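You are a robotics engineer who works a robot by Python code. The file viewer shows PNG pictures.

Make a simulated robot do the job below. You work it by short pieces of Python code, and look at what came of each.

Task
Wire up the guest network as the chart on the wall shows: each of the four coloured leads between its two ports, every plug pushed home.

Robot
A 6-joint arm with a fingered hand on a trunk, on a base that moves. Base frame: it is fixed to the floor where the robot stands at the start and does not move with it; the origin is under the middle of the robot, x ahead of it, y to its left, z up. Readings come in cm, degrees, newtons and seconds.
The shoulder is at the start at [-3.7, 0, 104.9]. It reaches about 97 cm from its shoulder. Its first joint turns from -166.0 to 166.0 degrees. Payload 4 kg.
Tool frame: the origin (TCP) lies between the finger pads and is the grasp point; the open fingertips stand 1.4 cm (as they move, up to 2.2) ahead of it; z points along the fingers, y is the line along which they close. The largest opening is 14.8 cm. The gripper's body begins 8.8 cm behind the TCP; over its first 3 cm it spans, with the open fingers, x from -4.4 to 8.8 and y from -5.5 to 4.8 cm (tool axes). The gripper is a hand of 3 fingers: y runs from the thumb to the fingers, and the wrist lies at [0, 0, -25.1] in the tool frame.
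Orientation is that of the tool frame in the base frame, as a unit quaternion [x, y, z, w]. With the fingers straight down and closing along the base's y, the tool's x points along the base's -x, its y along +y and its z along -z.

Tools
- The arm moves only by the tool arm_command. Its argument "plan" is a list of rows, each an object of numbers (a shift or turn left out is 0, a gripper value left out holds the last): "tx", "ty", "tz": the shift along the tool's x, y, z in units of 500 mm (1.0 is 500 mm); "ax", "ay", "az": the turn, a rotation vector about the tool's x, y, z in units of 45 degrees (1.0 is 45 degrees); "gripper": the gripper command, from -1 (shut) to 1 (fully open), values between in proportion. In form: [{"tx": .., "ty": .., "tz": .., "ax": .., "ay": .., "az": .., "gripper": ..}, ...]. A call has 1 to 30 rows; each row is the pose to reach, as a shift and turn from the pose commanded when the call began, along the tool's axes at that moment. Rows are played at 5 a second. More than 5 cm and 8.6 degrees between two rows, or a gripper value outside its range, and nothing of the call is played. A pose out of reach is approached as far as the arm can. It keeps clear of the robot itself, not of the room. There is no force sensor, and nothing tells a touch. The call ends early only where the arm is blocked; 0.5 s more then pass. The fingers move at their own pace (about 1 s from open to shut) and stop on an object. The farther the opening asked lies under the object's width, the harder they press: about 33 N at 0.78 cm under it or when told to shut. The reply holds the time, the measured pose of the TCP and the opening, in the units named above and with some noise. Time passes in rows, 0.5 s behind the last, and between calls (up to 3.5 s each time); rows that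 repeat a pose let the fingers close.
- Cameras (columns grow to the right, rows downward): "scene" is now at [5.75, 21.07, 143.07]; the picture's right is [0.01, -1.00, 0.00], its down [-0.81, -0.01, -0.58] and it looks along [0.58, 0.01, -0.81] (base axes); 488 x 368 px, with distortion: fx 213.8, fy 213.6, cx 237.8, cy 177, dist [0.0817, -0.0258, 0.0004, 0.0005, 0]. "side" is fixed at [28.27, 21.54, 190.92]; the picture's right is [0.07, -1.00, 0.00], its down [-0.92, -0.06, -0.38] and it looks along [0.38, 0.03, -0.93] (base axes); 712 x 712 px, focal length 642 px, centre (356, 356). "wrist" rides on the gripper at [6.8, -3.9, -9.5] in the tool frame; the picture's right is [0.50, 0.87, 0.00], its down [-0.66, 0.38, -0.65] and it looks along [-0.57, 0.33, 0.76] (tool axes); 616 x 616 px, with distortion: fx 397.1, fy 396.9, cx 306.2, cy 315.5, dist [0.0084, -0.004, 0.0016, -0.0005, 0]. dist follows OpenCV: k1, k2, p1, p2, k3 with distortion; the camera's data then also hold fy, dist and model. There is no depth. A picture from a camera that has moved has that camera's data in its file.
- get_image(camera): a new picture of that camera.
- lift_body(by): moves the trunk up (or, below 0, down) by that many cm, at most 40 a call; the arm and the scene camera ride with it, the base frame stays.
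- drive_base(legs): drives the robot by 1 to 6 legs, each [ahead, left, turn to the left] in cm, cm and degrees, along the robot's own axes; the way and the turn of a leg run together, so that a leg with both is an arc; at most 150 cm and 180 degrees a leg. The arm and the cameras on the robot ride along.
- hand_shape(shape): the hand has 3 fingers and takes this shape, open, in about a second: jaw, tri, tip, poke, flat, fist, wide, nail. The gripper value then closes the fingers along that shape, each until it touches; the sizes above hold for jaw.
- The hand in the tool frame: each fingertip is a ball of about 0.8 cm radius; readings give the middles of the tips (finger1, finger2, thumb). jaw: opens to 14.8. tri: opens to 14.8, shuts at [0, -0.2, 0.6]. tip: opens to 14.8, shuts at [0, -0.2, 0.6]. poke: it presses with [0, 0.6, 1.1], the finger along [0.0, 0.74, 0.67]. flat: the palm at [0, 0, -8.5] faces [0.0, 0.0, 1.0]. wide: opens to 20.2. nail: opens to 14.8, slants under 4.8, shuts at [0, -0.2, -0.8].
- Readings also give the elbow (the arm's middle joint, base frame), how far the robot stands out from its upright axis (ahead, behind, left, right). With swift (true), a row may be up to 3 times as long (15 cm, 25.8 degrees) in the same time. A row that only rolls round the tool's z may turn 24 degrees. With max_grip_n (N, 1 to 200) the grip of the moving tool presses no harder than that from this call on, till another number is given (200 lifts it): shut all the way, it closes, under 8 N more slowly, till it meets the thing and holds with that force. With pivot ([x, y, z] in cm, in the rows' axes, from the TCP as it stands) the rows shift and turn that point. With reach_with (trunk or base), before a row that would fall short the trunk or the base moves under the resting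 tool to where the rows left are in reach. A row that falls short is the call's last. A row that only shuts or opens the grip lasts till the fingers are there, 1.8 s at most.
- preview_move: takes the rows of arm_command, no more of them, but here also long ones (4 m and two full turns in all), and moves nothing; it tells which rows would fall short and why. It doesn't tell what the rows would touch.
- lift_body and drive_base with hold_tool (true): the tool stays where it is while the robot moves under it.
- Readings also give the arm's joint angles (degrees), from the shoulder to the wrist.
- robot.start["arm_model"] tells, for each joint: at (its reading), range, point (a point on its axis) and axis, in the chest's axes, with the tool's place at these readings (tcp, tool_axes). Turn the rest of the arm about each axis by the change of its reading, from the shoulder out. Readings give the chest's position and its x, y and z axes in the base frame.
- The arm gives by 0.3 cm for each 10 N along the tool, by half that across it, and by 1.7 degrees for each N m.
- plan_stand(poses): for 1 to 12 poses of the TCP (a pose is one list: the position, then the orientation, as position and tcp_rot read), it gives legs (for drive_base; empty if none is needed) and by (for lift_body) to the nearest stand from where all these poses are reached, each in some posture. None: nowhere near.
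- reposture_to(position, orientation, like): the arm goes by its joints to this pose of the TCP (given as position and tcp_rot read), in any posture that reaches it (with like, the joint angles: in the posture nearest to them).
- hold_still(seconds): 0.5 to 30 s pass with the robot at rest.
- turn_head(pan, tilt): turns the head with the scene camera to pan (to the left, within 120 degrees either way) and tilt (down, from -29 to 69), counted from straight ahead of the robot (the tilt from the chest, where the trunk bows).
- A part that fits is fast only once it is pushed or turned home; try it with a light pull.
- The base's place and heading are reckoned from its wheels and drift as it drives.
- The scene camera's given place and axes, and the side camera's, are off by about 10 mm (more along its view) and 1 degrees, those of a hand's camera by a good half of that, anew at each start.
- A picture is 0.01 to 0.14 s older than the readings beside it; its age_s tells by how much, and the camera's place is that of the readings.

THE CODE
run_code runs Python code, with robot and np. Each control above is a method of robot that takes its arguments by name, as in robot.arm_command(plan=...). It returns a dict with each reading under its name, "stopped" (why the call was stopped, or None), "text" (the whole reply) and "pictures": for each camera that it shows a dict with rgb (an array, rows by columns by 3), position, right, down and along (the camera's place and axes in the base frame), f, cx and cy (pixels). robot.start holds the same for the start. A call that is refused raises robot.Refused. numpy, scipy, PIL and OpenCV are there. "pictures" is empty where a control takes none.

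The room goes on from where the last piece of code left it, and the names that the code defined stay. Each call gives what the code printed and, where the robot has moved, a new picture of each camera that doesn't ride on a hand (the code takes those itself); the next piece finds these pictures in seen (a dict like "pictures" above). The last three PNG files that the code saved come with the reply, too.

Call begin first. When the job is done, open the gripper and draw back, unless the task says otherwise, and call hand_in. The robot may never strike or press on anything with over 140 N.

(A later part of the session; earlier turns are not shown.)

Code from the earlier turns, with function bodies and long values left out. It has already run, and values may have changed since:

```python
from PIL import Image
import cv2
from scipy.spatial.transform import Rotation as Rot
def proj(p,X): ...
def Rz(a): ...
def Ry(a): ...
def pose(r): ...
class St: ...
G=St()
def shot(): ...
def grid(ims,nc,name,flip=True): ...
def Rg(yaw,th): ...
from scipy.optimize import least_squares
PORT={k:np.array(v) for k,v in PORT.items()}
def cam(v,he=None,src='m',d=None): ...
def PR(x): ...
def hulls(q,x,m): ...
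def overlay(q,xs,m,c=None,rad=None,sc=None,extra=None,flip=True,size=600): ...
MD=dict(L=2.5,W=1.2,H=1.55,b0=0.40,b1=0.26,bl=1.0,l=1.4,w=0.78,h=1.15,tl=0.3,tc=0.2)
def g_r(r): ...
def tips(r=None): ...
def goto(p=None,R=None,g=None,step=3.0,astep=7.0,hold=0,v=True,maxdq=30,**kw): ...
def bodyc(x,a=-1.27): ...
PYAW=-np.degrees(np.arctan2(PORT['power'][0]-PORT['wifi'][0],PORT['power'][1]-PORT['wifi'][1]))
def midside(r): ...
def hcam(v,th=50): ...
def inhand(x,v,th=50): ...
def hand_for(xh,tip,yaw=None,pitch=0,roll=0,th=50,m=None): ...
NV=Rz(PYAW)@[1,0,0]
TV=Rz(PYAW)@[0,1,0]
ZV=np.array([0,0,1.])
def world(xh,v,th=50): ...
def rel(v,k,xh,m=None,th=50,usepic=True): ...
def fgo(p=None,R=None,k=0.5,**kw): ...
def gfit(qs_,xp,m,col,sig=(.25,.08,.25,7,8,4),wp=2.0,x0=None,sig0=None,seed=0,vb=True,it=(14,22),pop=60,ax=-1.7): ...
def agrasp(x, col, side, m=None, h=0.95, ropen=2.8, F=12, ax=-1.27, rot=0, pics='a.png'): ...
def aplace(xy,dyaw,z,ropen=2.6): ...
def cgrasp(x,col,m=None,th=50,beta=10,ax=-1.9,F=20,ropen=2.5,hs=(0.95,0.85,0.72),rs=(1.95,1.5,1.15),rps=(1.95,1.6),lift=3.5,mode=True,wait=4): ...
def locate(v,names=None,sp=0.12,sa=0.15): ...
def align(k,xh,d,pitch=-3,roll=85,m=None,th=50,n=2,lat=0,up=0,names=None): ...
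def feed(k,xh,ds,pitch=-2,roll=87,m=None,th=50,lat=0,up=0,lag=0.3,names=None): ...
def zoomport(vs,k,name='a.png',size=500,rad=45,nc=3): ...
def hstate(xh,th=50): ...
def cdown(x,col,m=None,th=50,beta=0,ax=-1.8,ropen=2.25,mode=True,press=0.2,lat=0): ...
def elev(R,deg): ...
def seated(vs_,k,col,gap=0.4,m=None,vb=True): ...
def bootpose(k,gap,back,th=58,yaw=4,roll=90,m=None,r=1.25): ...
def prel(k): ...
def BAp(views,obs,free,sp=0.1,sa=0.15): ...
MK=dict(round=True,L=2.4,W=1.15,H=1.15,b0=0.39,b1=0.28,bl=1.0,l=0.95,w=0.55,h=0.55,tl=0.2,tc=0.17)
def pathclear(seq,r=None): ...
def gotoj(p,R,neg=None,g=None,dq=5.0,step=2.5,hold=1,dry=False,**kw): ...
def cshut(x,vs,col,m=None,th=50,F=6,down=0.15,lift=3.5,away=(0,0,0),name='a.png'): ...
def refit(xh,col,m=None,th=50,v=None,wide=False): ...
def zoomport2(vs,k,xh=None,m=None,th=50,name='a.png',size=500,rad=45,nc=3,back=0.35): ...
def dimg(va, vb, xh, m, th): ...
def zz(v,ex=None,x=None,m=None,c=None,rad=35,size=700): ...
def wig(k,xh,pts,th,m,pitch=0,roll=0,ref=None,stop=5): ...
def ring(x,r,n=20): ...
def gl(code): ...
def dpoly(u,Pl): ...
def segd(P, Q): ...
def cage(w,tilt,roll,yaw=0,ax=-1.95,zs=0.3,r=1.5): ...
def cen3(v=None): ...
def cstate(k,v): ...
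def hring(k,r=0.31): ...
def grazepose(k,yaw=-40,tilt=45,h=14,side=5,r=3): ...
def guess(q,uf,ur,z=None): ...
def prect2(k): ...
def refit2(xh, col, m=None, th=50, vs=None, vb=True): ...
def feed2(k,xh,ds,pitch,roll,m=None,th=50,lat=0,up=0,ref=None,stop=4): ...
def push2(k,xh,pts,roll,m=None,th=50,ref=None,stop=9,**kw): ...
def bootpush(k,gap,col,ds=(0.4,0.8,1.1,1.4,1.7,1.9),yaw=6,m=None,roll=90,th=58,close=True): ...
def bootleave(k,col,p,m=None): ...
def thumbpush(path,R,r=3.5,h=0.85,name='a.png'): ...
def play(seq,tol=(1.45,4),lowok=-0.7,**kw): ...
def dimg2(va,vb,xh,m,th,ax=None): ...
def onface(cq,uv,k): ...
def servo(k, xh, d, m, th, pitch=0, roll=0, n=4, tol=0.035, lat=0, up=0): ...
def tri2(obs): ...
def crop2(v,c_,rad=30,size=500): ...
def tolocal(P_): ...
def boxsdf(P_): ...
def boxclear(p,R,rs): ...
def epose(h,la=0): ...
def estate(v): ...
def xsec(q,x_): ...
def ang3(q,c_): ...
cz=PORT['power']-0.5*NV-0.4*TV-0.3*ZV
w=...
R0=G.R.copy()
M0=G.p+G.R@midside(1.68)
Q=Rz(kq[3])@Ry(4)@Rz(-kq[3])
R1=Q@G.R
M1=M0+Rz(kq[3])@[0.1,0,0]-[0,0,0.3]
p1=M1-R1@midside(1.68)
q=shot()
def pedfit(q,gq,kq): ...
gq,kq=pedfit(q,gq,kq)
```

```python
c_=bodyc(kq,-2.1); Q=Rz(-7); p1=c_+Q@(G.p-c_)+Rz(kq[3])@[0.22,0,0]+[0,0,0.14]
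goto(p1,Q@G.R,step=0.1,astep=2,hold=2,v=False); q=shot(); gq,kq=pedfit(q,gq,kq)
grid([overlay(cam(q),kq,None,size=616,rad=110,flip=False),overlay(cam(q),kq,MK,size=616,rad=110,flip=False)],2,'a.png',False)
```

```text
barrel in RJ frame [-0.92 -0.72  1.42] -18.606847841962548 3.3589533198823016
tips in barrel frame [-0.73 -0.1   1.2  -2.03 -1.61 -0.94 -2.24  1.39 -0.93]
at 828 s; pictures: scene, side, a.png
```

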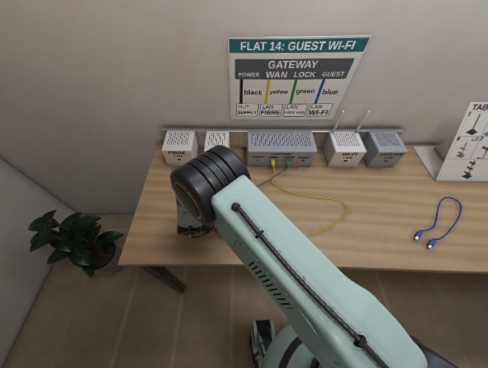

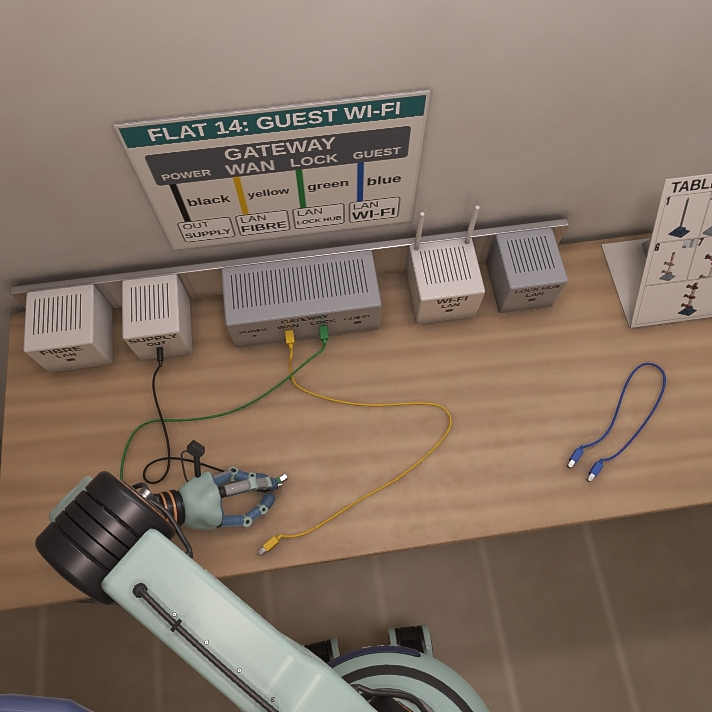

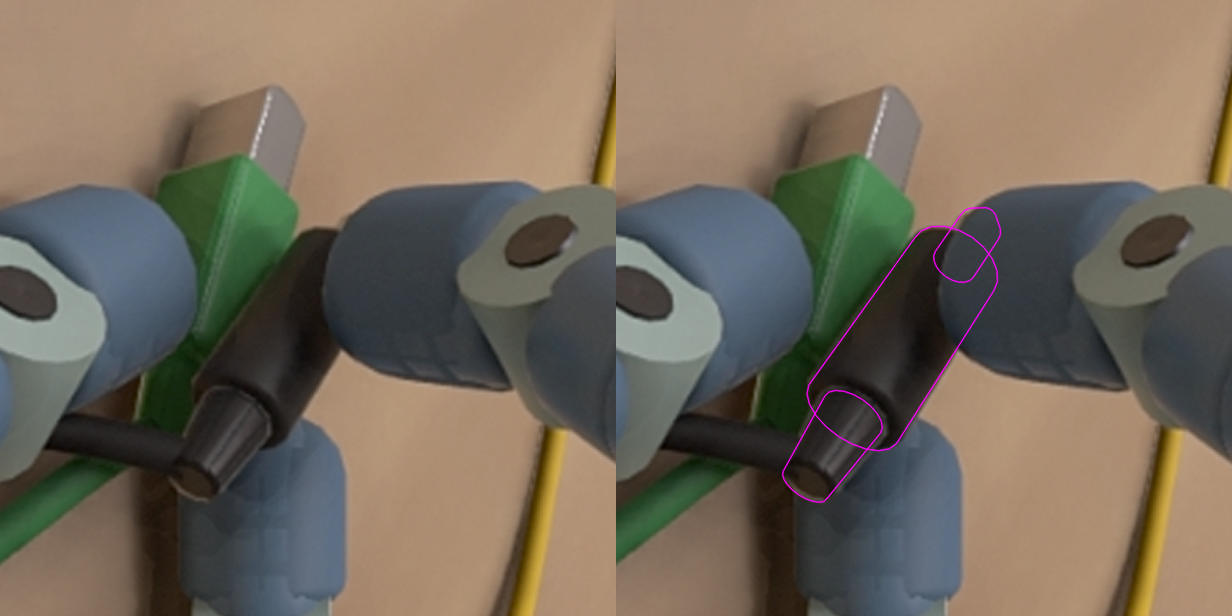

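```python
goto(G.p+[0,0,0.15],step=0.1,hold=1,v=False)
r=goto(g=g_r(1.0),hold=6,max_grip_n=3,v=False); q1=shot(); print(r['grip_width'],r['fingertips'])
r=goto(G.p+[0,0,0.5],step=0.12,hold=2,v=False); q2=shot(); print(r['grip_width'],r['fingertips'])
r=goto(G.p+[0,0,1.5],step=0.3,hold=2,v=False); q3=shot(); print(r['grip_width'],r['fingertips'])
x0=inhand(kq,q,57); x0[2]-=0.2; x0[5]=0
xh=gfit([hcam(q3,57)],x0,MK,'k',sig=(.25,.15,.25,6,8,0)); print(hstate(xh,57))
grid([overlay(hcam(q_,57),xh,m,size=450,rad=100,flip=False) for q_,m in ((q1,None),(q2,None),(q3,None),(q3,MK))],4,'a.png',False)
```

```text
0.82 [[1.06, 0.78, 0.58], [-1.23, 0.72, 0.6], [-0.03, -1.04, 0.62]]
0.8 [[1.06, 0.78, 0.58], [-1.11, 0.73, 0.57], [-0.03, -1.04, 0.62]]
0.8 [[1.09, 0.6, 0.57], [-1.11, 0.73, 0.57], [-0.03, -1.04, 0.62]]
gfit [  2.18  -0.28  -0.67  -1.93 -11.17   0.  ] tip [ 3.11 -0.31 -0.86] score 113.2
[-1.28  0.27  1.18 -1.93 -0.98 -0.52 -1.93  1.1  -0.51]
at 834 s; pictures: scene, side, a.png
```

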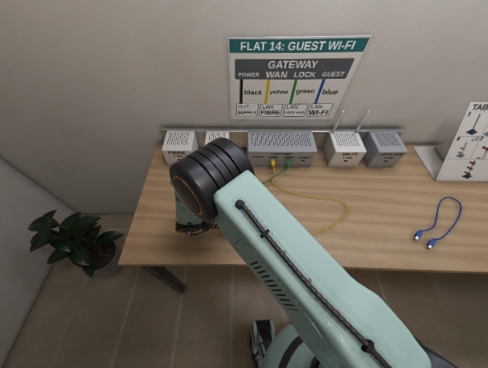

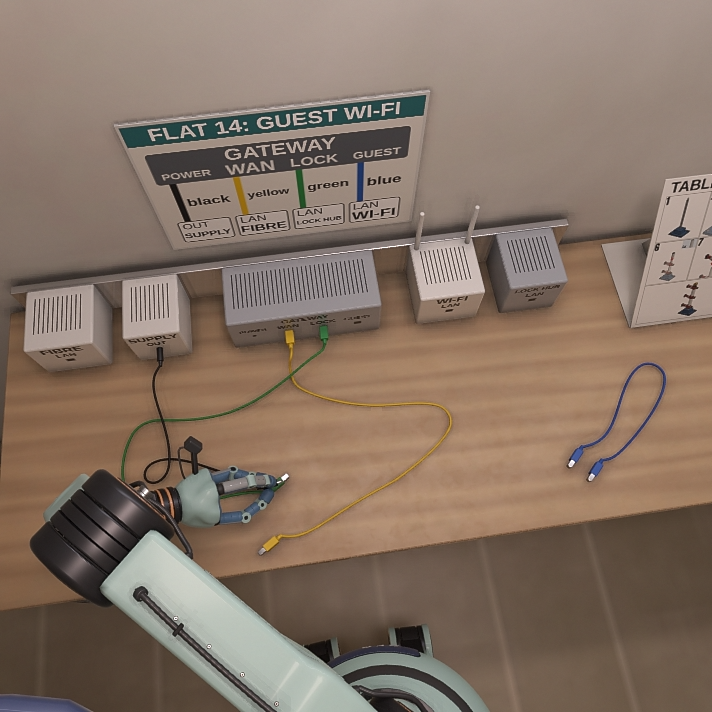

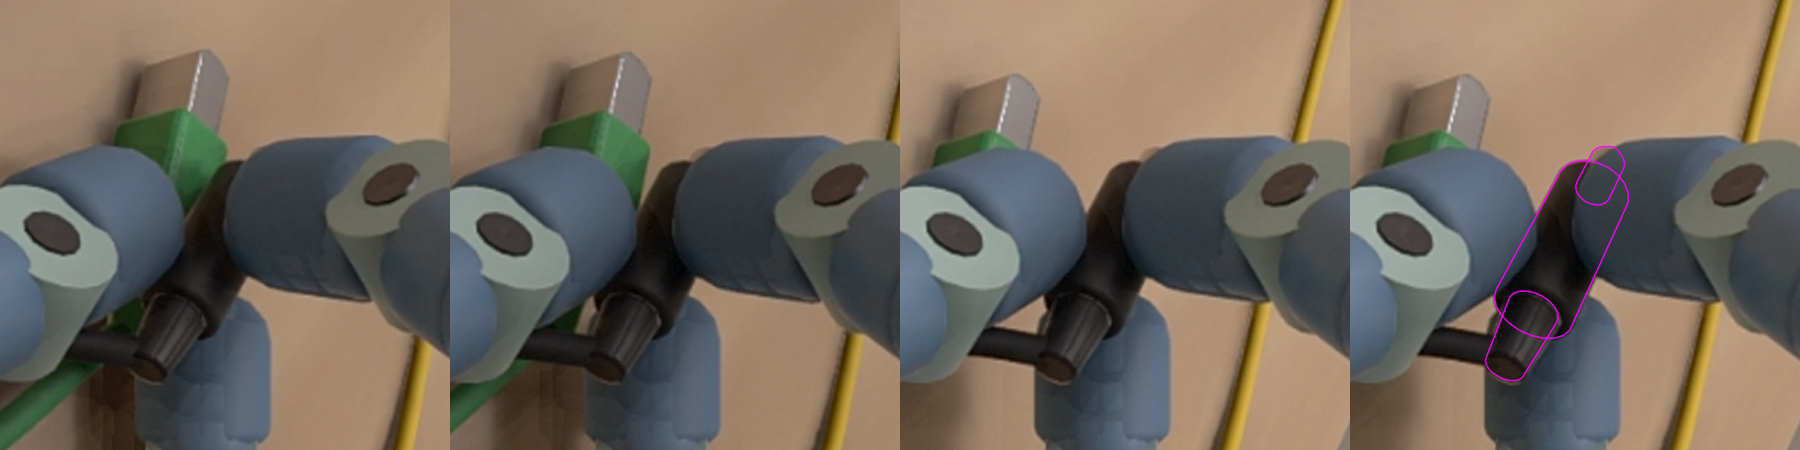

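```python
ref=q3
r=goto(hold=6,max_grip_n=12,v=False); q=shot(); print(r['grip_width'],r['fingertips'],dimg2(ref,q,xh,MK,57))
fgo(G.p+[1,1,2],step=0.8,v=False)
fgo((69,30,85),Rg(-30,64),step=1.0,astep=4,v=False); q1=shot()
p,R=hand_for(xh,PORT['power']-4*NV+[0,0,1],pitch=0,roll=0,th=57,m=MK); fgo(p,R,step=1.0,astep=4,hold=2); q2=shot()
xh=gfit([hcam(q_,57) for q_ in (q,q1,q2)],xh,MK,'k',sig=(.25,.15,.25,5,6,0)); print(hstate(xh,57),G.last['fingertips'])
grid([overlay(hcam(q_,57),xh,m,size=500,rad=90,flip=False) for q_,m in ((q1,None),(q2,None),(q1,MK))],3,'a.png',False)
```

```text
0.74 [[0.98, 0.58, 0.45], [-1.11, 0.73, 0.57], [0.01, -0.92, 0.66]] (array([-0.2, -0.2]), 0.95)
at [75.56 26.04 83.89] err [-0.17 -0.09 -0.15] ang 0.19 w 0.74 q [-17.7, 59.1, 0.0, 118.5, 17.1, -71.5, 58.8]
gfit [  2.07  -0.19  -0.64  -4.2  -12.72   0.  ] tip [ 3.   -0.26 -0.85] score 45.6
[-1.36  0.1   1.08 -1.91 -0.97 -0.69 -1.77  0.86 -0.5 ] [[0.98, 0.58, 0.45], [-1.16, 0.5, 0.48], [0.01, -0.92, 0.66]]
at 842 s; pictures: scene, side, a.png
```

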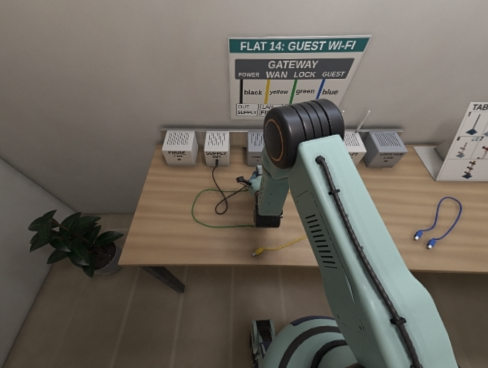

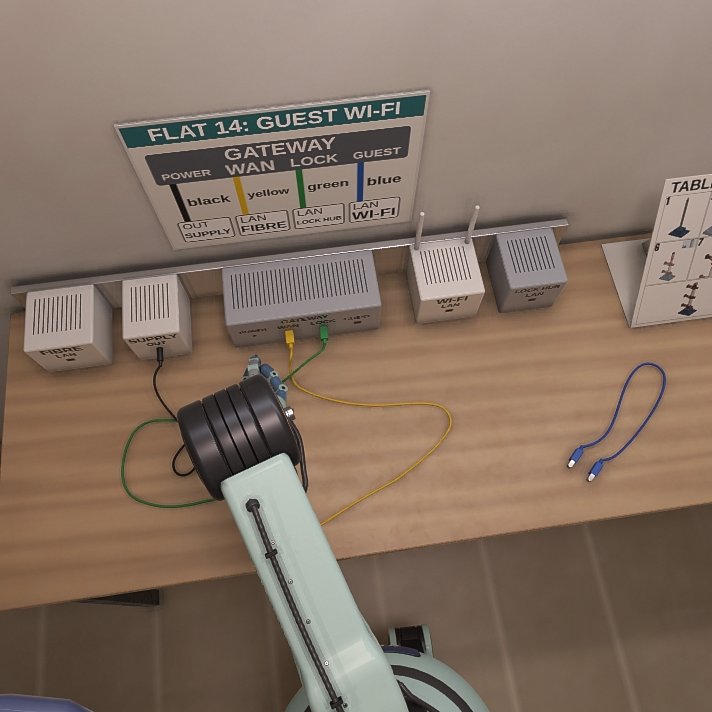

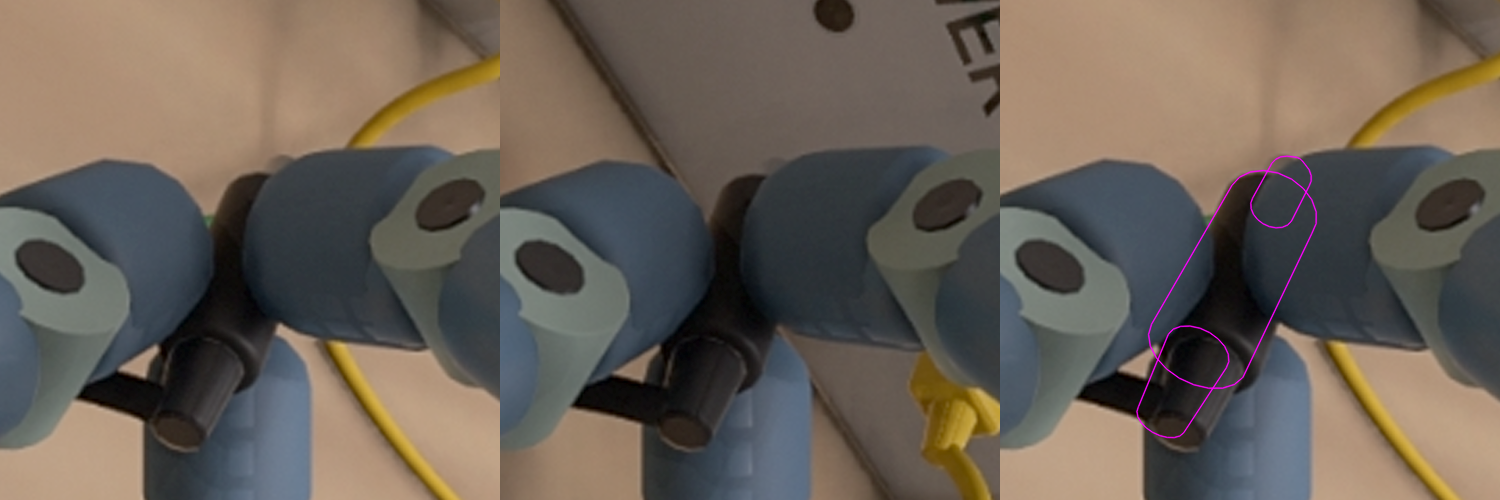

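```python
avg=dict(q1); avg['rgb']=q1['rgb']
hq=hcam(q1,57); cc=proj(hq,xh[:3]+PR(xh)@[-1.3,0,0])[0]; cc=np.round(cc); print(cc)
im=crop2(q1,cc,62.5,1000).astype(float); im=np.clip(255*(im/150.)**0.6,0,255).astype(np.uint8)
for i in range(0,1000,100): cv2.line(im,(i,0),(i,8),(255,0,0)); cv2.line(im,(0,i),(8,i),(255,0,0))
Image.fromarray(im).save('a.png')
```

```text
[302. 272.]
at 842 s; pictures: a.png
```

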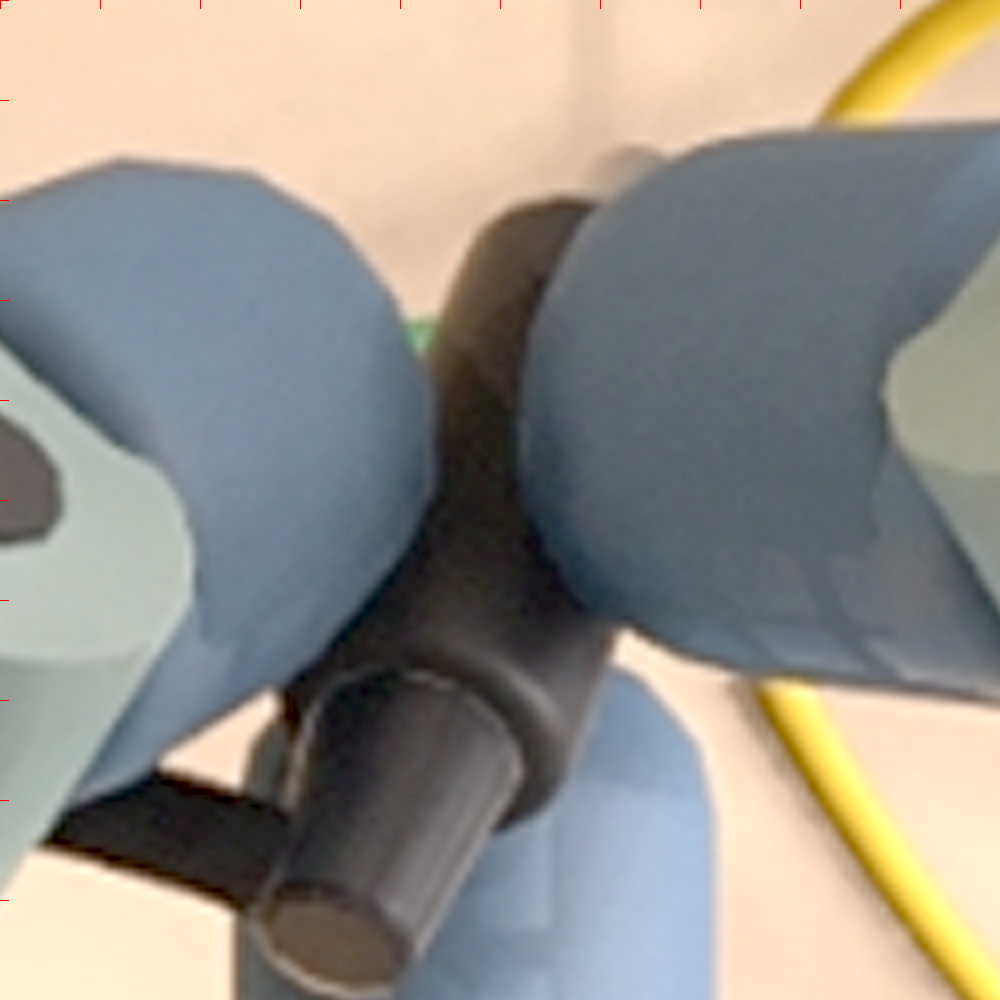

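```python
Z=lambda L:(np.array(L,float)-500)/8+cc
PTS=[Z([(440,335),(462,270),(480,232),(510,208),(550,197),(590,202),(615,632),(590,705),(562,780),(540,812),(505,828),(280,700),(285,725)]),
     Z([(500,818),(460,885),(415,965),(288,790),(256,905),(262,948),(320,992),(380,994)]),Z([(602,165),(630,146),(660,152)])]
Th=np.array([[0.98,0.58,0.45],[-1.13,0.62,0.52],[0.01,-0.92,0.66]])@Rg(0,57).T
def resm(z,wc):
    x_=np.r_[z,0]; Hs=hulls(hq,x_,MK); o=[np.array([-cv2.pointPolygonTest((H_*100).astype(np.float32),(float(u[0]*100),float(u[1]*100)),True)/100 for u in P_])/0.5 for H_,P_ in zip(Hs,PTS)]
    T_=(Th-x_[:3])@PR(x_); d_=np.hypot(T_[:,1],T_[:,2]); return np.concatenate(o+[(d_-d_.mean())/wc])
for wc in (0.05,10):
    o=least_squares(resm,xh[:5],args=(wc,),x_scale=[1,1,1,20,20],diff_step=None,jac=lambda z,wc:np.array([(resm(z+e,wc)-resm(z-e,wc))/(2*e.max()) for e in np.diag([.01,.01,.01,.2,.2])]).T)
    x_=np.r_[o.x,0]; print(wc,x_,'tip',x_[:3]+PR(x_)@[.95,0,0],np.round(((Th-x_[:3])@PR(x_)).ravel(),2),np.round(o.fun,1))
    if wc<1: xm=x_
grid([overlay(hq,xm,MK,size=700,rad=70,flip=False,c=xm[:3]+PR(xm)@[-1.3,0,0])],1,'a.png',False)
```

```text
0.05 [  2.05  -0.19  -0.66  -0.6  -14.39   0.  ] tip [ 2.97 -0.2  -0.9 ] [-1.36  0.17  1.07 -1.86 -0.93 -0.67 -1.68  0.98 -0.51] [-1.   0.8  1.4  1.3  0.9 -0.3 -0.6 -0.2 -0.2 -1.  -1.7 -1.5 -1.5  3.5  2.5  1.8  3.6  2.8  0.8  0.6  0.1 -2.4  0.3 -0.7 -0.6  0.7 -0.1]
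10 [  1.95  -0.11  -0.54  -1.75 -15.33   0.  ] tip [ 2.86 -0.14 -0.79] [-1.25  0.07  0.95 -1.7  -1.05 -0.78 -1.55  0.86 -0.63] [-1.3  0.6  1.2  0.9  0.3 -1.1 -1.4 -0.9 -0.9 -1.2 -1.9 -1.8 -2.   3.3  2.3  1.8  3.   2.1  0.9  0.8  0.5 -2.   0.5 -0.3 -0.   0.  -0. ]
at 842 s; pictures: a.png
```

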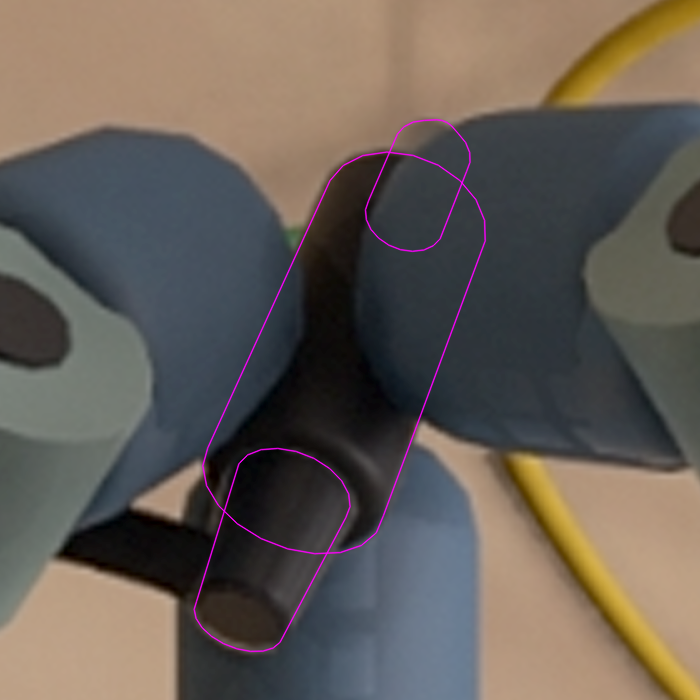

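```python
xh=xm.copy()
print(boxclear(*hand_for(xh,PORT['power']-0.6*TV-0.5*ZV,pitch=0,roll=0,m=MK,th=57),[1.2]*3))
va=align('power',xh,-1.0,pitch=0,roll=0,m=MK,th=57,n=2,lat=-0.6,up=-0.5)
ref=shot(); vs=[]
for d in (-0.55,-0.4,-0.28,-0.18,-0.09,0.0,0.09):
    p,R=hand_for(xh,PORT['power']+d*NV-0.6*TV-0.5*ZV,pitch=0,roll=0,m=MK,th=57)
    goto(p,R,step=0.25,hold=1,v=False); q=locate(shot()); vs.append(q); s=dimg2(ref,q,xh,MK,57); print(d,rel(q,'power',xh,MK,57,usepic=False)[0],q['ob'],q['d'][:3],s)
    if np.hypot(*s[0])>0.7: break
goto(G.p-0.6*NV,step=0.2,hold=1,v=False); q=locate(shot()); print(dimg2(ref,q,xh,MK,57))
grid([zz(q_,None,c=cz,size=500,rad=40) for q_ in vs[-2:]]+[zz(vs[-1],None,world(xh,vs[-1],57),MK,c=cz,size=500,rad=40)],3,'a.png',False)
```

```text
(1.29, 0, 2.23, 10)
rel [-0.76 -0.58 -0.46] [ 0.53 -0.25 -0.08] ['power'] [0.04 0.02 0.06] meas-cmd [ 0.19 -0.04 -0.01]
rel [-1.13 -0.49 -0.43] [ 0.06  0.18 -0.03] ['power'] [0.05 0.01 0.1 ] meas-cmd [-0.18  0.11 -0.04]
-0.55 [-0.52 -0.61 -0.47] ['power'] [ 0.01 -0.09  0.1 ] (array([0., 0.]), 1.0)
-0.4 [-0.32 -0.66 -0.52] ['power'] [-0.03 -0.13  0.07] (array([0., 0.]), 1.0)
-0.28 [-0.19 -0.68 -0.54] ['power'] [-0.02 -0.05  0.  ] (array([ 0.1, -0. ]), 1.0)
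-0.18 [-0.22 -0.62 -0.48] ['power'] [-0.06 -0.14  0.02] (array([ 0.1, -0. ]), 1.0)
-0.09 [-0.06 -0.6  -0.57] [] [0. 0. 0.] (array([-0.1,  0.2]), 1.0)
0.0 [-0.05 -0.6  -0.53] [] [0. 0. 0.] (array([0.2, 0.7]), 0.99)
(array([0.6, 0.5]), 0.98)
at 849 s; pictures: scene, side, a.png
```

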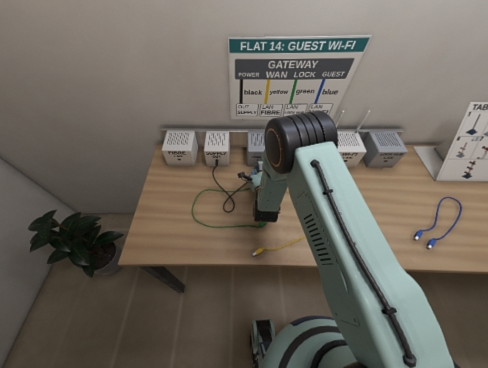

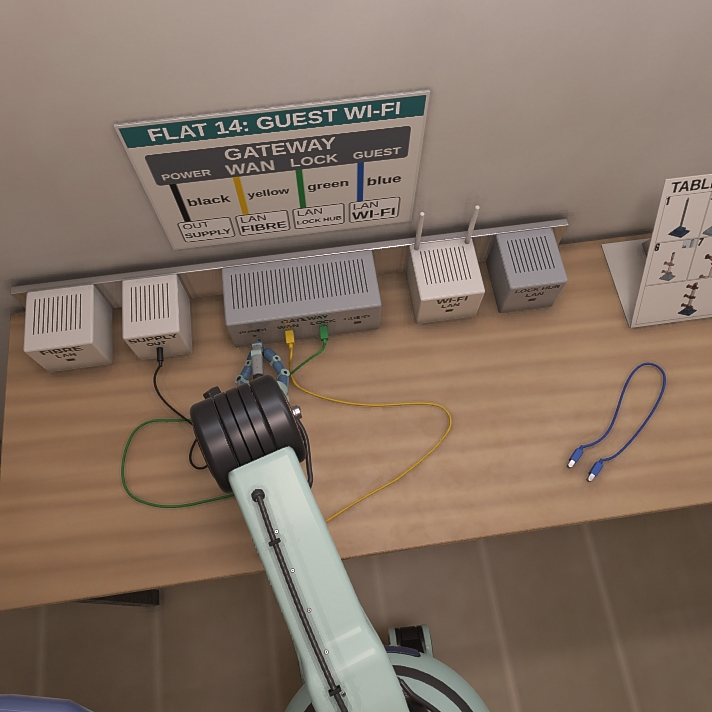

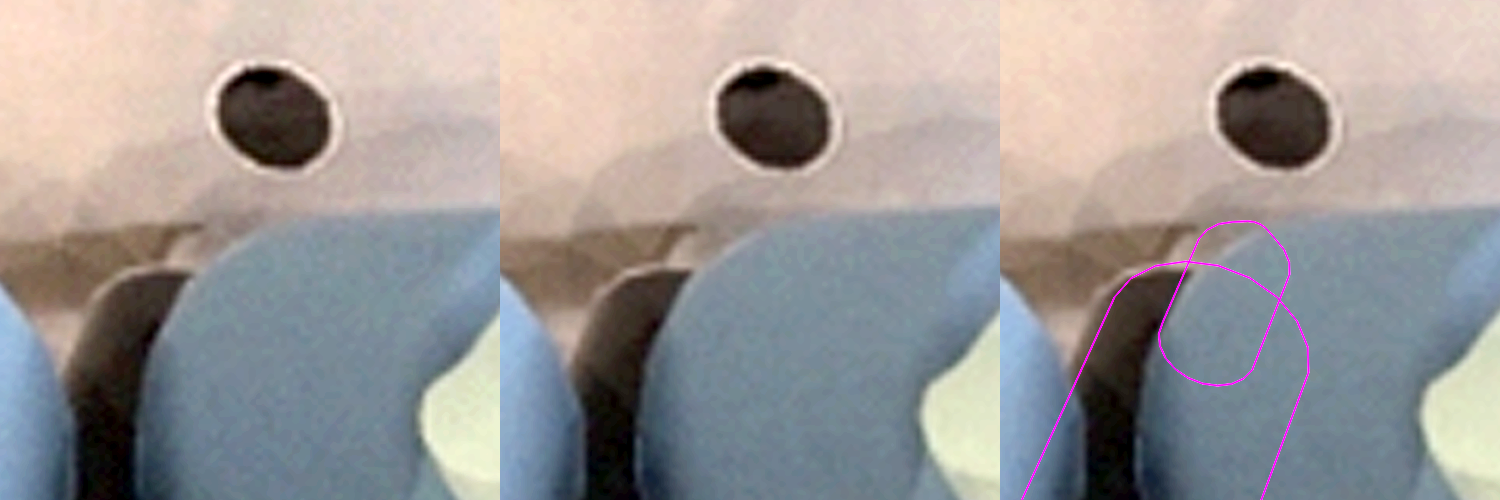

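```python
def locpx(v,k,uv,sp=0.12,sa=0.15):
    d=least_squares(lambda d:np.r_[(proj(cam(v,d=d),PORT[k])[0]-uv)/0.3,d[:3]/sp,d[3:]/sa],np.zeros(6)).x
    w=dict(v); w['pt']=v['pt']+d[:3]; w['Rt']=Rot.from_rotvec(np.radians(d[3:])).as_matrix()@v['Rt']; w['d']=d; return w
q=vs[-2]; uc=proj(cam(q),cz)[0]; q=locpx(q,'power',(np.array([274,117])-250)/6.25+uc); print(q['d'])
cq=cam(q); w=world(xh,q,57); uv=proj(cq,w[:3]+PR(w)@[0.95,0,0])[0]+np.array([-9,-2])/6.25
P_=onface(cq,uv,'power'); tip_h=(q['Rt']@Rg(0,57).T).T@(P_-q['pt']); print(tip_h)
cen=xh[:3]+PR(xh)@[-1.65,0,0]; d_=tip_h-cen-[0.06,-0.04,-0.05]; print(np.degrees(np.arctan2(d_[1],d_[0])),np.degrees(np.arcsin(d_[2]/np.linalg.norm(d_))))
xh[3]=0.2; xh[4]=-15.2; xh[:3]=tip_h-PR(xh)@[0.95,0,0]
off,ref=servo('power',xh,-0.75,MK,57); vs=[]
for d in (-0.35,-0.1,0.08,0.25,0.42):
    p,R=hand_for(xh,PORT['power']+d*NV,pitch=0,roll=0,m=MK,th=57)
    goto(p+off,R,step=0.2,hold=1,v=False); q=locate(shot()); vs.append(q); s=dimg2(ref,q,xh,MK,57); print(d,rel(q,'power',xh,MK,57,usepic=False)[0],q['ob'],s,G.last['grip_width'])
    if np.hypot(*s[0])>4: break
grid([zz(q_,None,c=PORT['power']-0.5*NV,size=400,rad=35) for q_ in vs],5,'a.png',False)
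```

```text
[ 0.   -0.05  0.04  0.   -0.   -0.  ]
[ 3.01 -0.21 -0.99]
0.17367569081633955 -15.46228219146573
servo [ 0.01 -0.03 -0.06] []
servo [-0.01  0.07 -0.22] []
servo [0.05 0.05 0.11] []
servo [0.17 0.07 0.02] []
-0.35 [-0.22 -0.14  0.12] [] (array([0., 0.]), 1.0) 0.75
-0.1 [ 0.01 -0.1  -0.01] [] (array([ 0.1, -0. ]), 1.0) 0.75
0.08 [0.12 0.04 0.12] [] (array([ 0.1, -0. ]), 1.0) 0.75
0.25 [0.18 0.03 0.14] [] (array([0.6, 2. ]), 0.98) 0.76
0.42 [0.12 0.07 0.04] [] (array([1.1, 2.3]), 0.98) 0.76
at 856 s; pictures: scene, side, a.png
```

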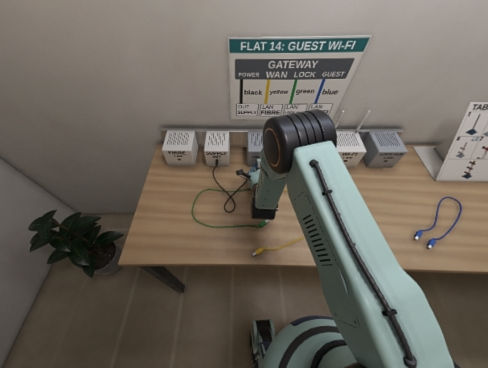

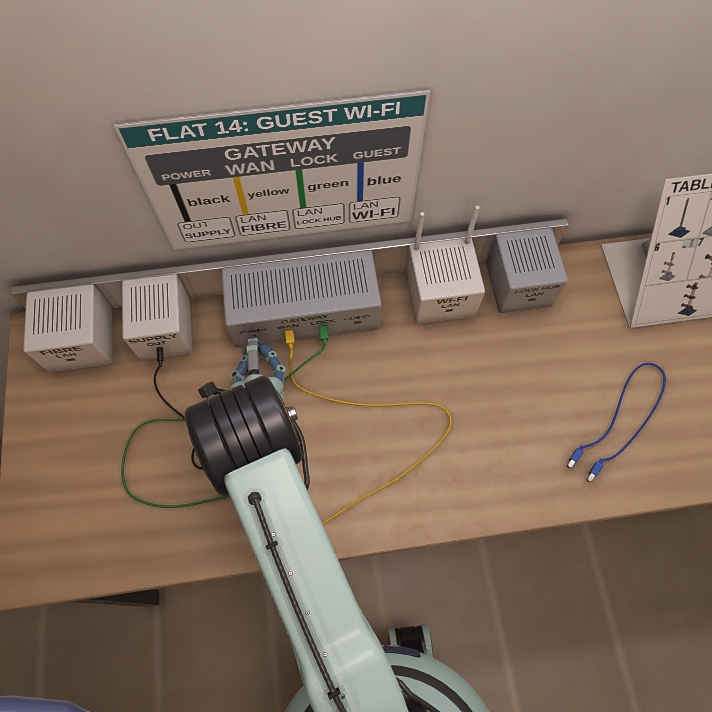

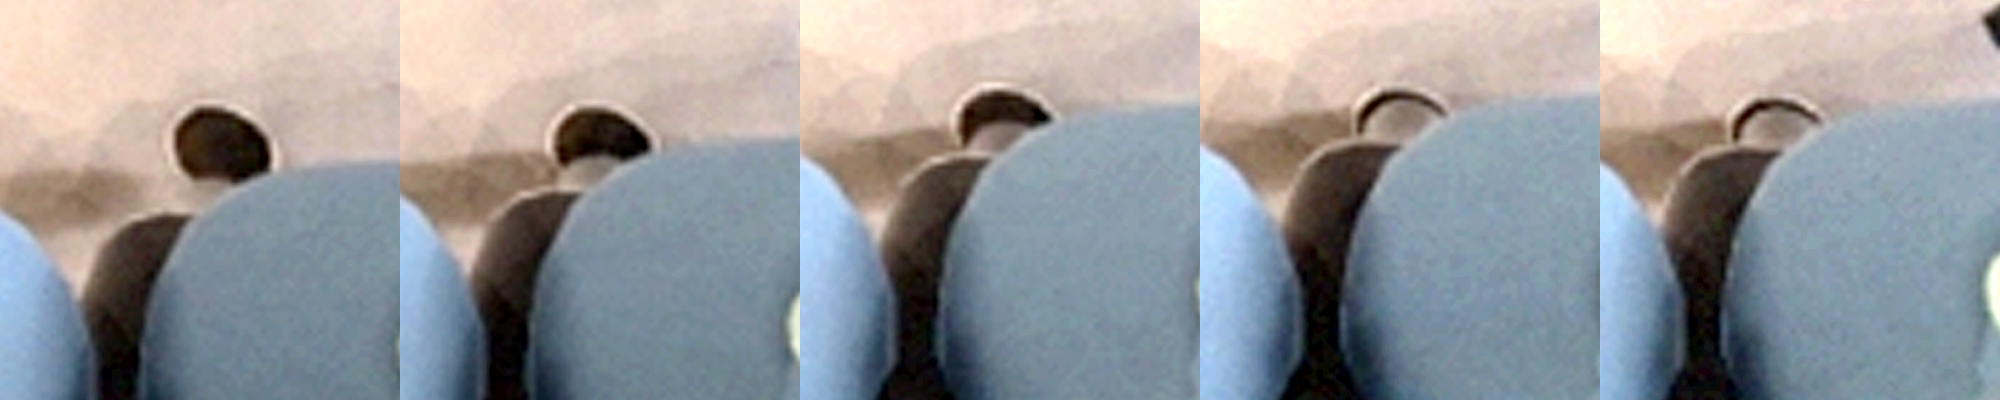

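```python
def spiral(k,xh,m,th,off,d0,d1,dd,ref,rad=0.1,c0=(0.03,0.07),pitch=0,roll=0,stop=8,lagmax=0.75,**kw):
    out=[]; d=d0; i=0
    while d<=d1+1e-6:
        la,up=c0[0]+rad*np.cos(i*1.9+1),c0[1]+rad*np.sin(i*1.9+1); i+=1
        p,R=hand_for(xh,PORT[k]+d*NV+la*TV+up*ZV,pitch=pitch,roll=roll,m=m,th=th)
        r=goto(p+off,R,step=0.15,hold=1,v=False,**kw); q=shot(); out.append(q); s=dimg2(ref,q,xh,m,th); e=rel(q,k,xh,m,th,usepic=False)[0]; print('%.2f %.2f %.2f'%(d,la,up),e,'lag %.2f'%(d-e[0]),s,r['grip_width'])
        if np.hypot(*s[0])>stop or s[1]<0.75 or d-e[0]>lagmax: print('stop'); break
        d+=dd
    return out
vs=spiral('power',xh,MK,57,off,0.45,1.0,0.09,ref,max_grip_n=15)
grid([zz(q_,None,c=PORT['power']-1.5*NV,size=450,rad=80) for q_ in vs],4,'a.png',False)
```

```text
0.45 0.08 0.15 [0.37 0.11 0.14] lag 0.08 (array([1.5, 2.7]), 0.97) 0.76
0.54 -0.07 0.09 [ 0.4  -0.09  0.15] lag 0.14 (array([1.5, 3.1]), 0.97) 0.76
0.63 0.04 -0.03 [ 0.5  -0.02  0.15] lag 0.13 (array([0.3, 3.4]), 0.98) 0.76
0.72 0.12 0.11 [0.54 0.01 0.17] lag 0.18 (array([1., 3.]), 0.98) 0.76
0.81 -0.04 0.14 [ 0.49 -0.07  0.1 ] lag 0.32 (array([0.7, 4. ]), 0.97) 0.77
0.90 -0.02 -0.02 [ 0.54  0.03 -0.02] lag 0.36 (array([-0.6,  4.1]), 0.98) 0.77
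0.99 0.13 0.05 [ 0.69 -0.04  0.03] lag 0.30 (array([-0.9,  4.1]), 0.99) 0.78
at 861 s; pictures: scene, side, a.png
```

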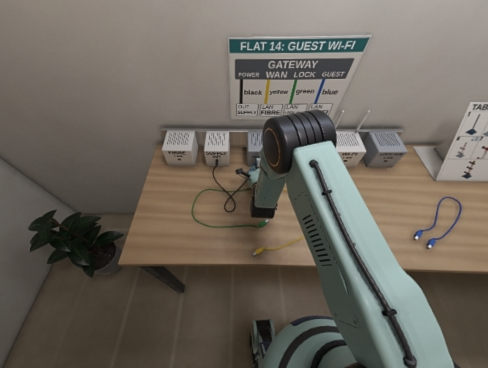

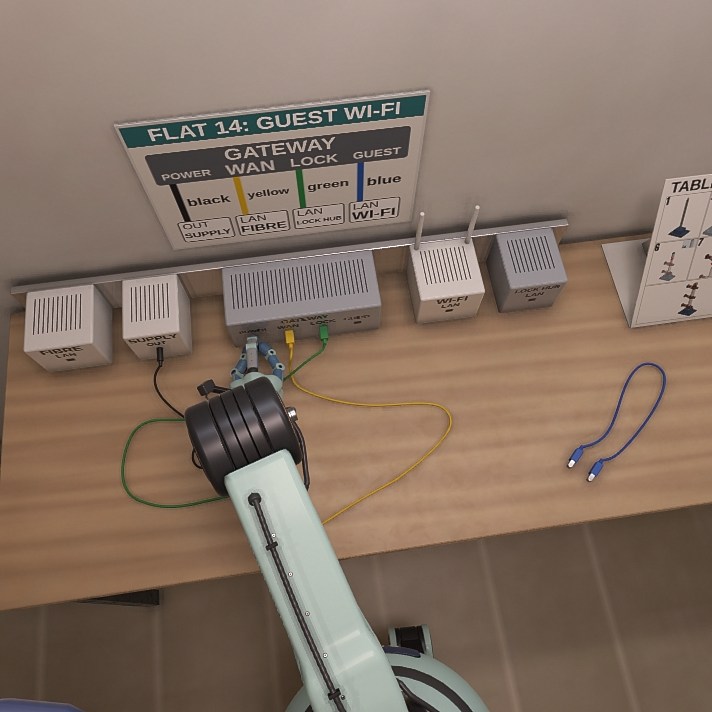

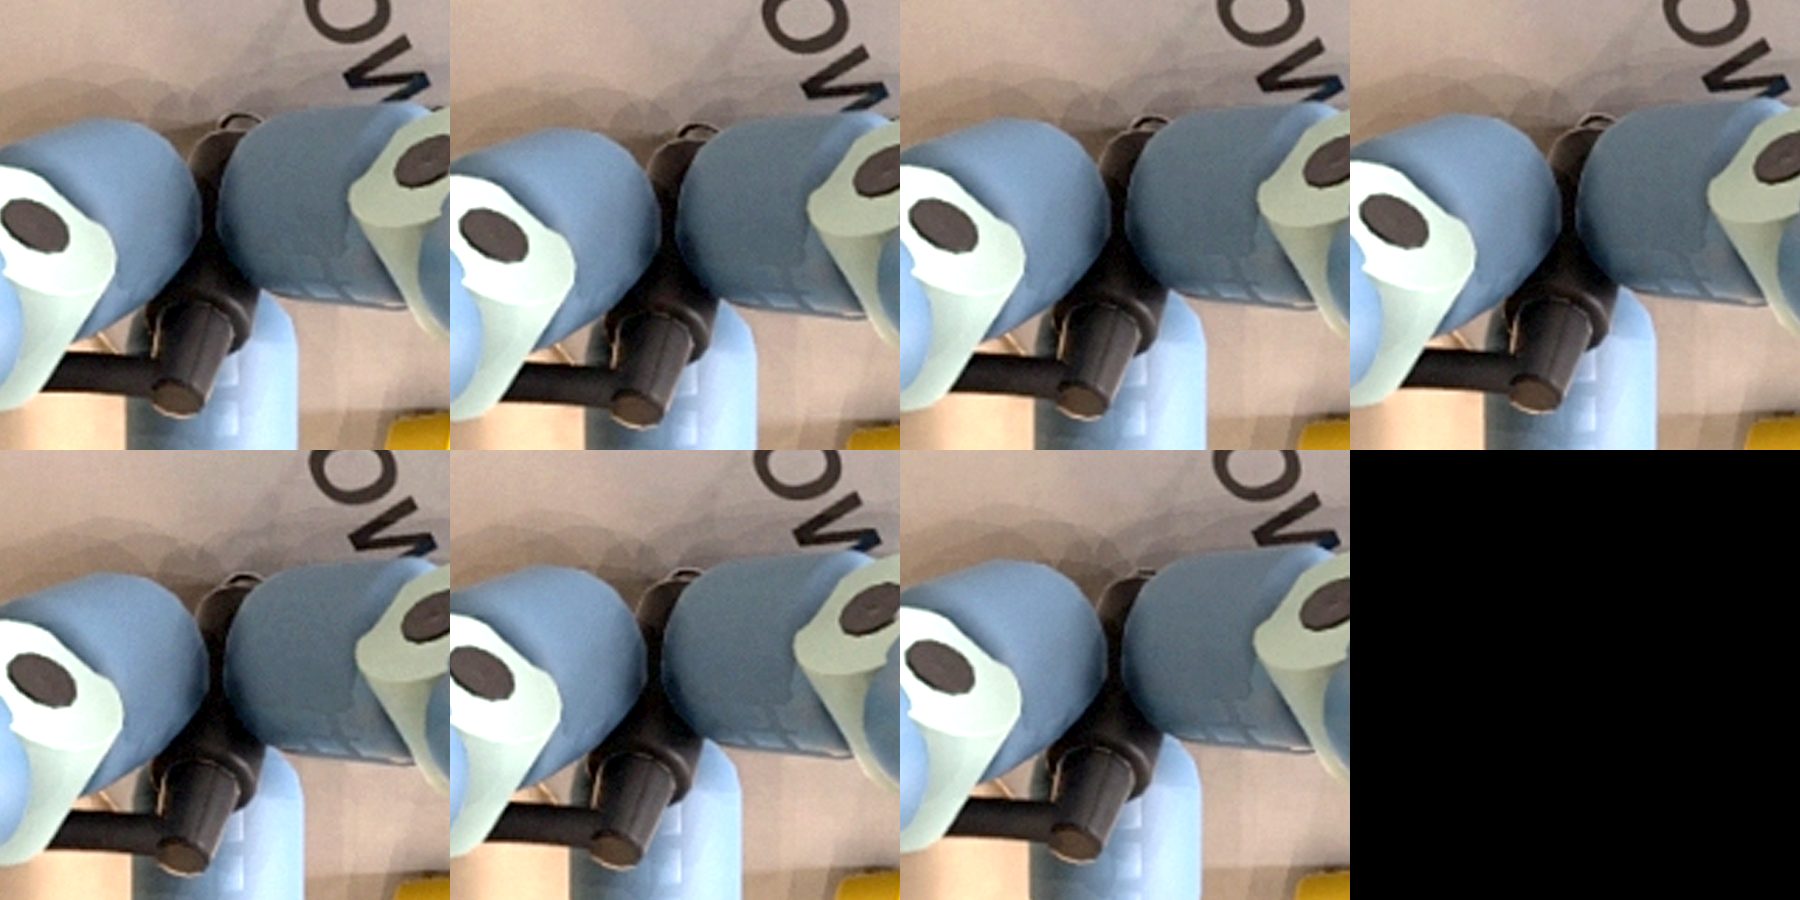

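```python
vs=spiral('power',xh,MK,57,off,1.1,1.9,0.1,ref,stop=10,lagmax=0.72)
grid([zz(q_,None,c=PORT['power']-1.5*NV,size=450,rad=80) for q_ in vs[-4:]],4,'a.png',False)
```

```text
1.10 0.08 0.15 [0.68 0.07 0.15] lag 0.42 (array([-0.3,  4.3]), 0.97) 0.78
1.20 -0.07 0.09 [ 0.69 -0.03  0.  ] lag 0.51 (array([-0.8,  5.3]), 0.98) 0.78
1.30 0.04 -0.03 [0.87 0.05 0.12] lag 0.43 (array([-1.6,  4.5]), 0.98) 0.78
1.40 0.12 0.11 [0.98 0.12 0.18] lag 0.42 (array([-1.1,  4.2]), 0.99) 0.78
1.50 -0.04 0.14 [1.05 0.05 0.1 ] lag 0.45 (array([-1.5,  5. ]), 0.97) 0.78
1.60 -0.02 -0.02 [1.06 0.06 0.09] lag 0.54 (array([-1.6,  5.2]), 0.97) 0.78
1.70 0.13 0.05 [ 1.18  0.06 -0.01] lag 0.52 (array([-2.9,  5.6]), 0.98) 0.79
1.80 0.01 0.17 [1.09 0.05 0.1 ] lag 0.71 (array([-5. ,  5.8]), 0.98) 0.86
1.90 -0.06 0.02 [1.12 0.03 0.09] lag 0.78 (array([-6. ,  6.8]), 0.97) 0.87
stop
at 867 s; pictures: scene, side, a.png
```

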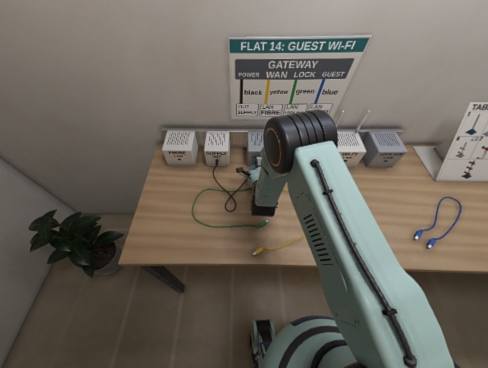

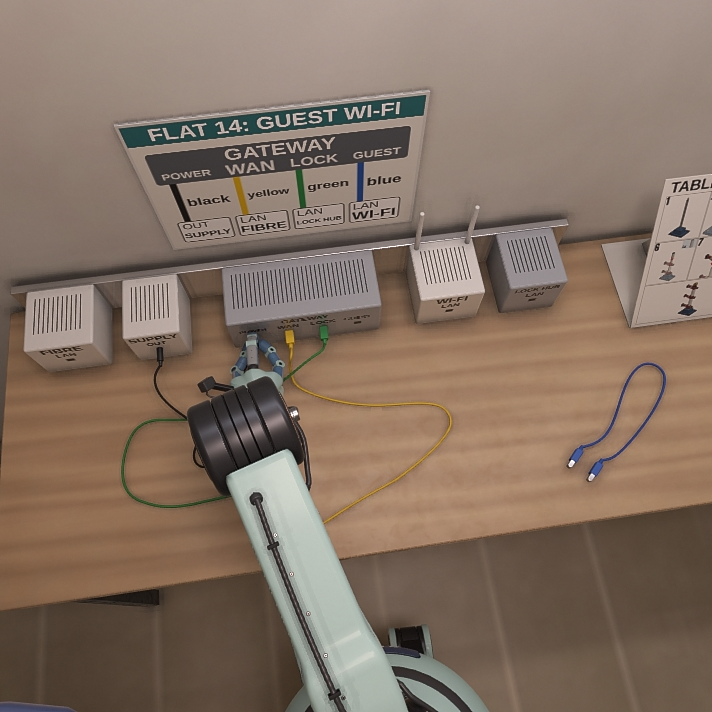

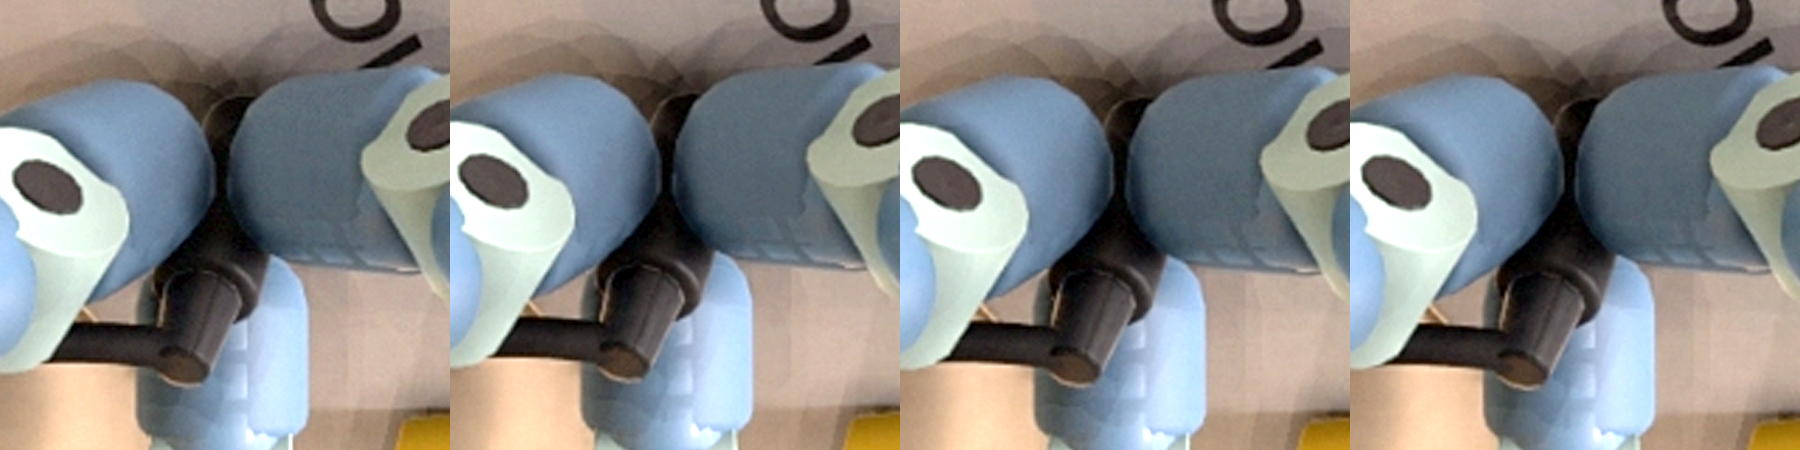

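```python
import inspect
print(G.p, G.R, getattr(G,'g',None))
print(pose())
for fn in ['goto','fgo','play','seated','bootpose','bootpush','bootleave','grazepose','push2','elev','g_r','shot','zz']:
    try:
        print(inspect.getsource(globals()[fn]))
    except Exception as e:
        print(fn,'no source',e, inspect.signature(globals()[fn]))
```

```text
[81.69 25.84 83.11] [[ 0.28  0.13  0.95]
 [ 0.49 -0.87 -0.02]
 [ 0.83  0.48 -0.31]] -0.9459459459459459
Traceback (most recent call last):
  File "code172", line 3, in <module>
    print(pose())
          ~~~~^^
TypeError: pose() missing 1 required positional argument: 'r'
at 867 s; pictures: none, as the robot has not moved
```

```python
import inspect
r=goto(G.p-0.8*NV,step=0.4,hold=1,v=False); print('unload',Rz(PYAW).T@(pose(r)[0]-G.p))
goto(G.p-0.05*NV,g=g_r(1.75),hold=3,v=False); v0=locate(shot())
goto(G.p-0.5*NV+[0,0,0.03],step=0.25,v=False)
print(boxclear(G.p,G.R,[2.6]*3))
goto(g=g_r(2.4),hold=2,v=False); v1=locate(shot())
for q in (v0,v1): xs_,gap_,mm=seated([q],'power','k',0.1,MK)
grid([zz(v0,None,c=PORT['power']-1.2*NV,size=500,rad=70),zz(v1,None,c=PORT['power']-1.2*NV,size=500,rad=70),zz(v1,None,xs_,mm,c=PORT['power']-1.2*NV,size=500,rad=70)],3,'a.png',False)
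Image.fromarray(v1['rgb']).save('b.png')
```

```text
unload [-0.17 -0.02 -0.06]
(0.38, 0, 2.41, 5)
power gap 0.01 off [ 0.08 -0.06] ang [ 0.93 -0.31  0.  ]
power gap 0.01 off [0.06 0.03] ang [ 2.24 -0.32  0.  ]
at 872 s; pictures: scene, side, a.png, b.png
```

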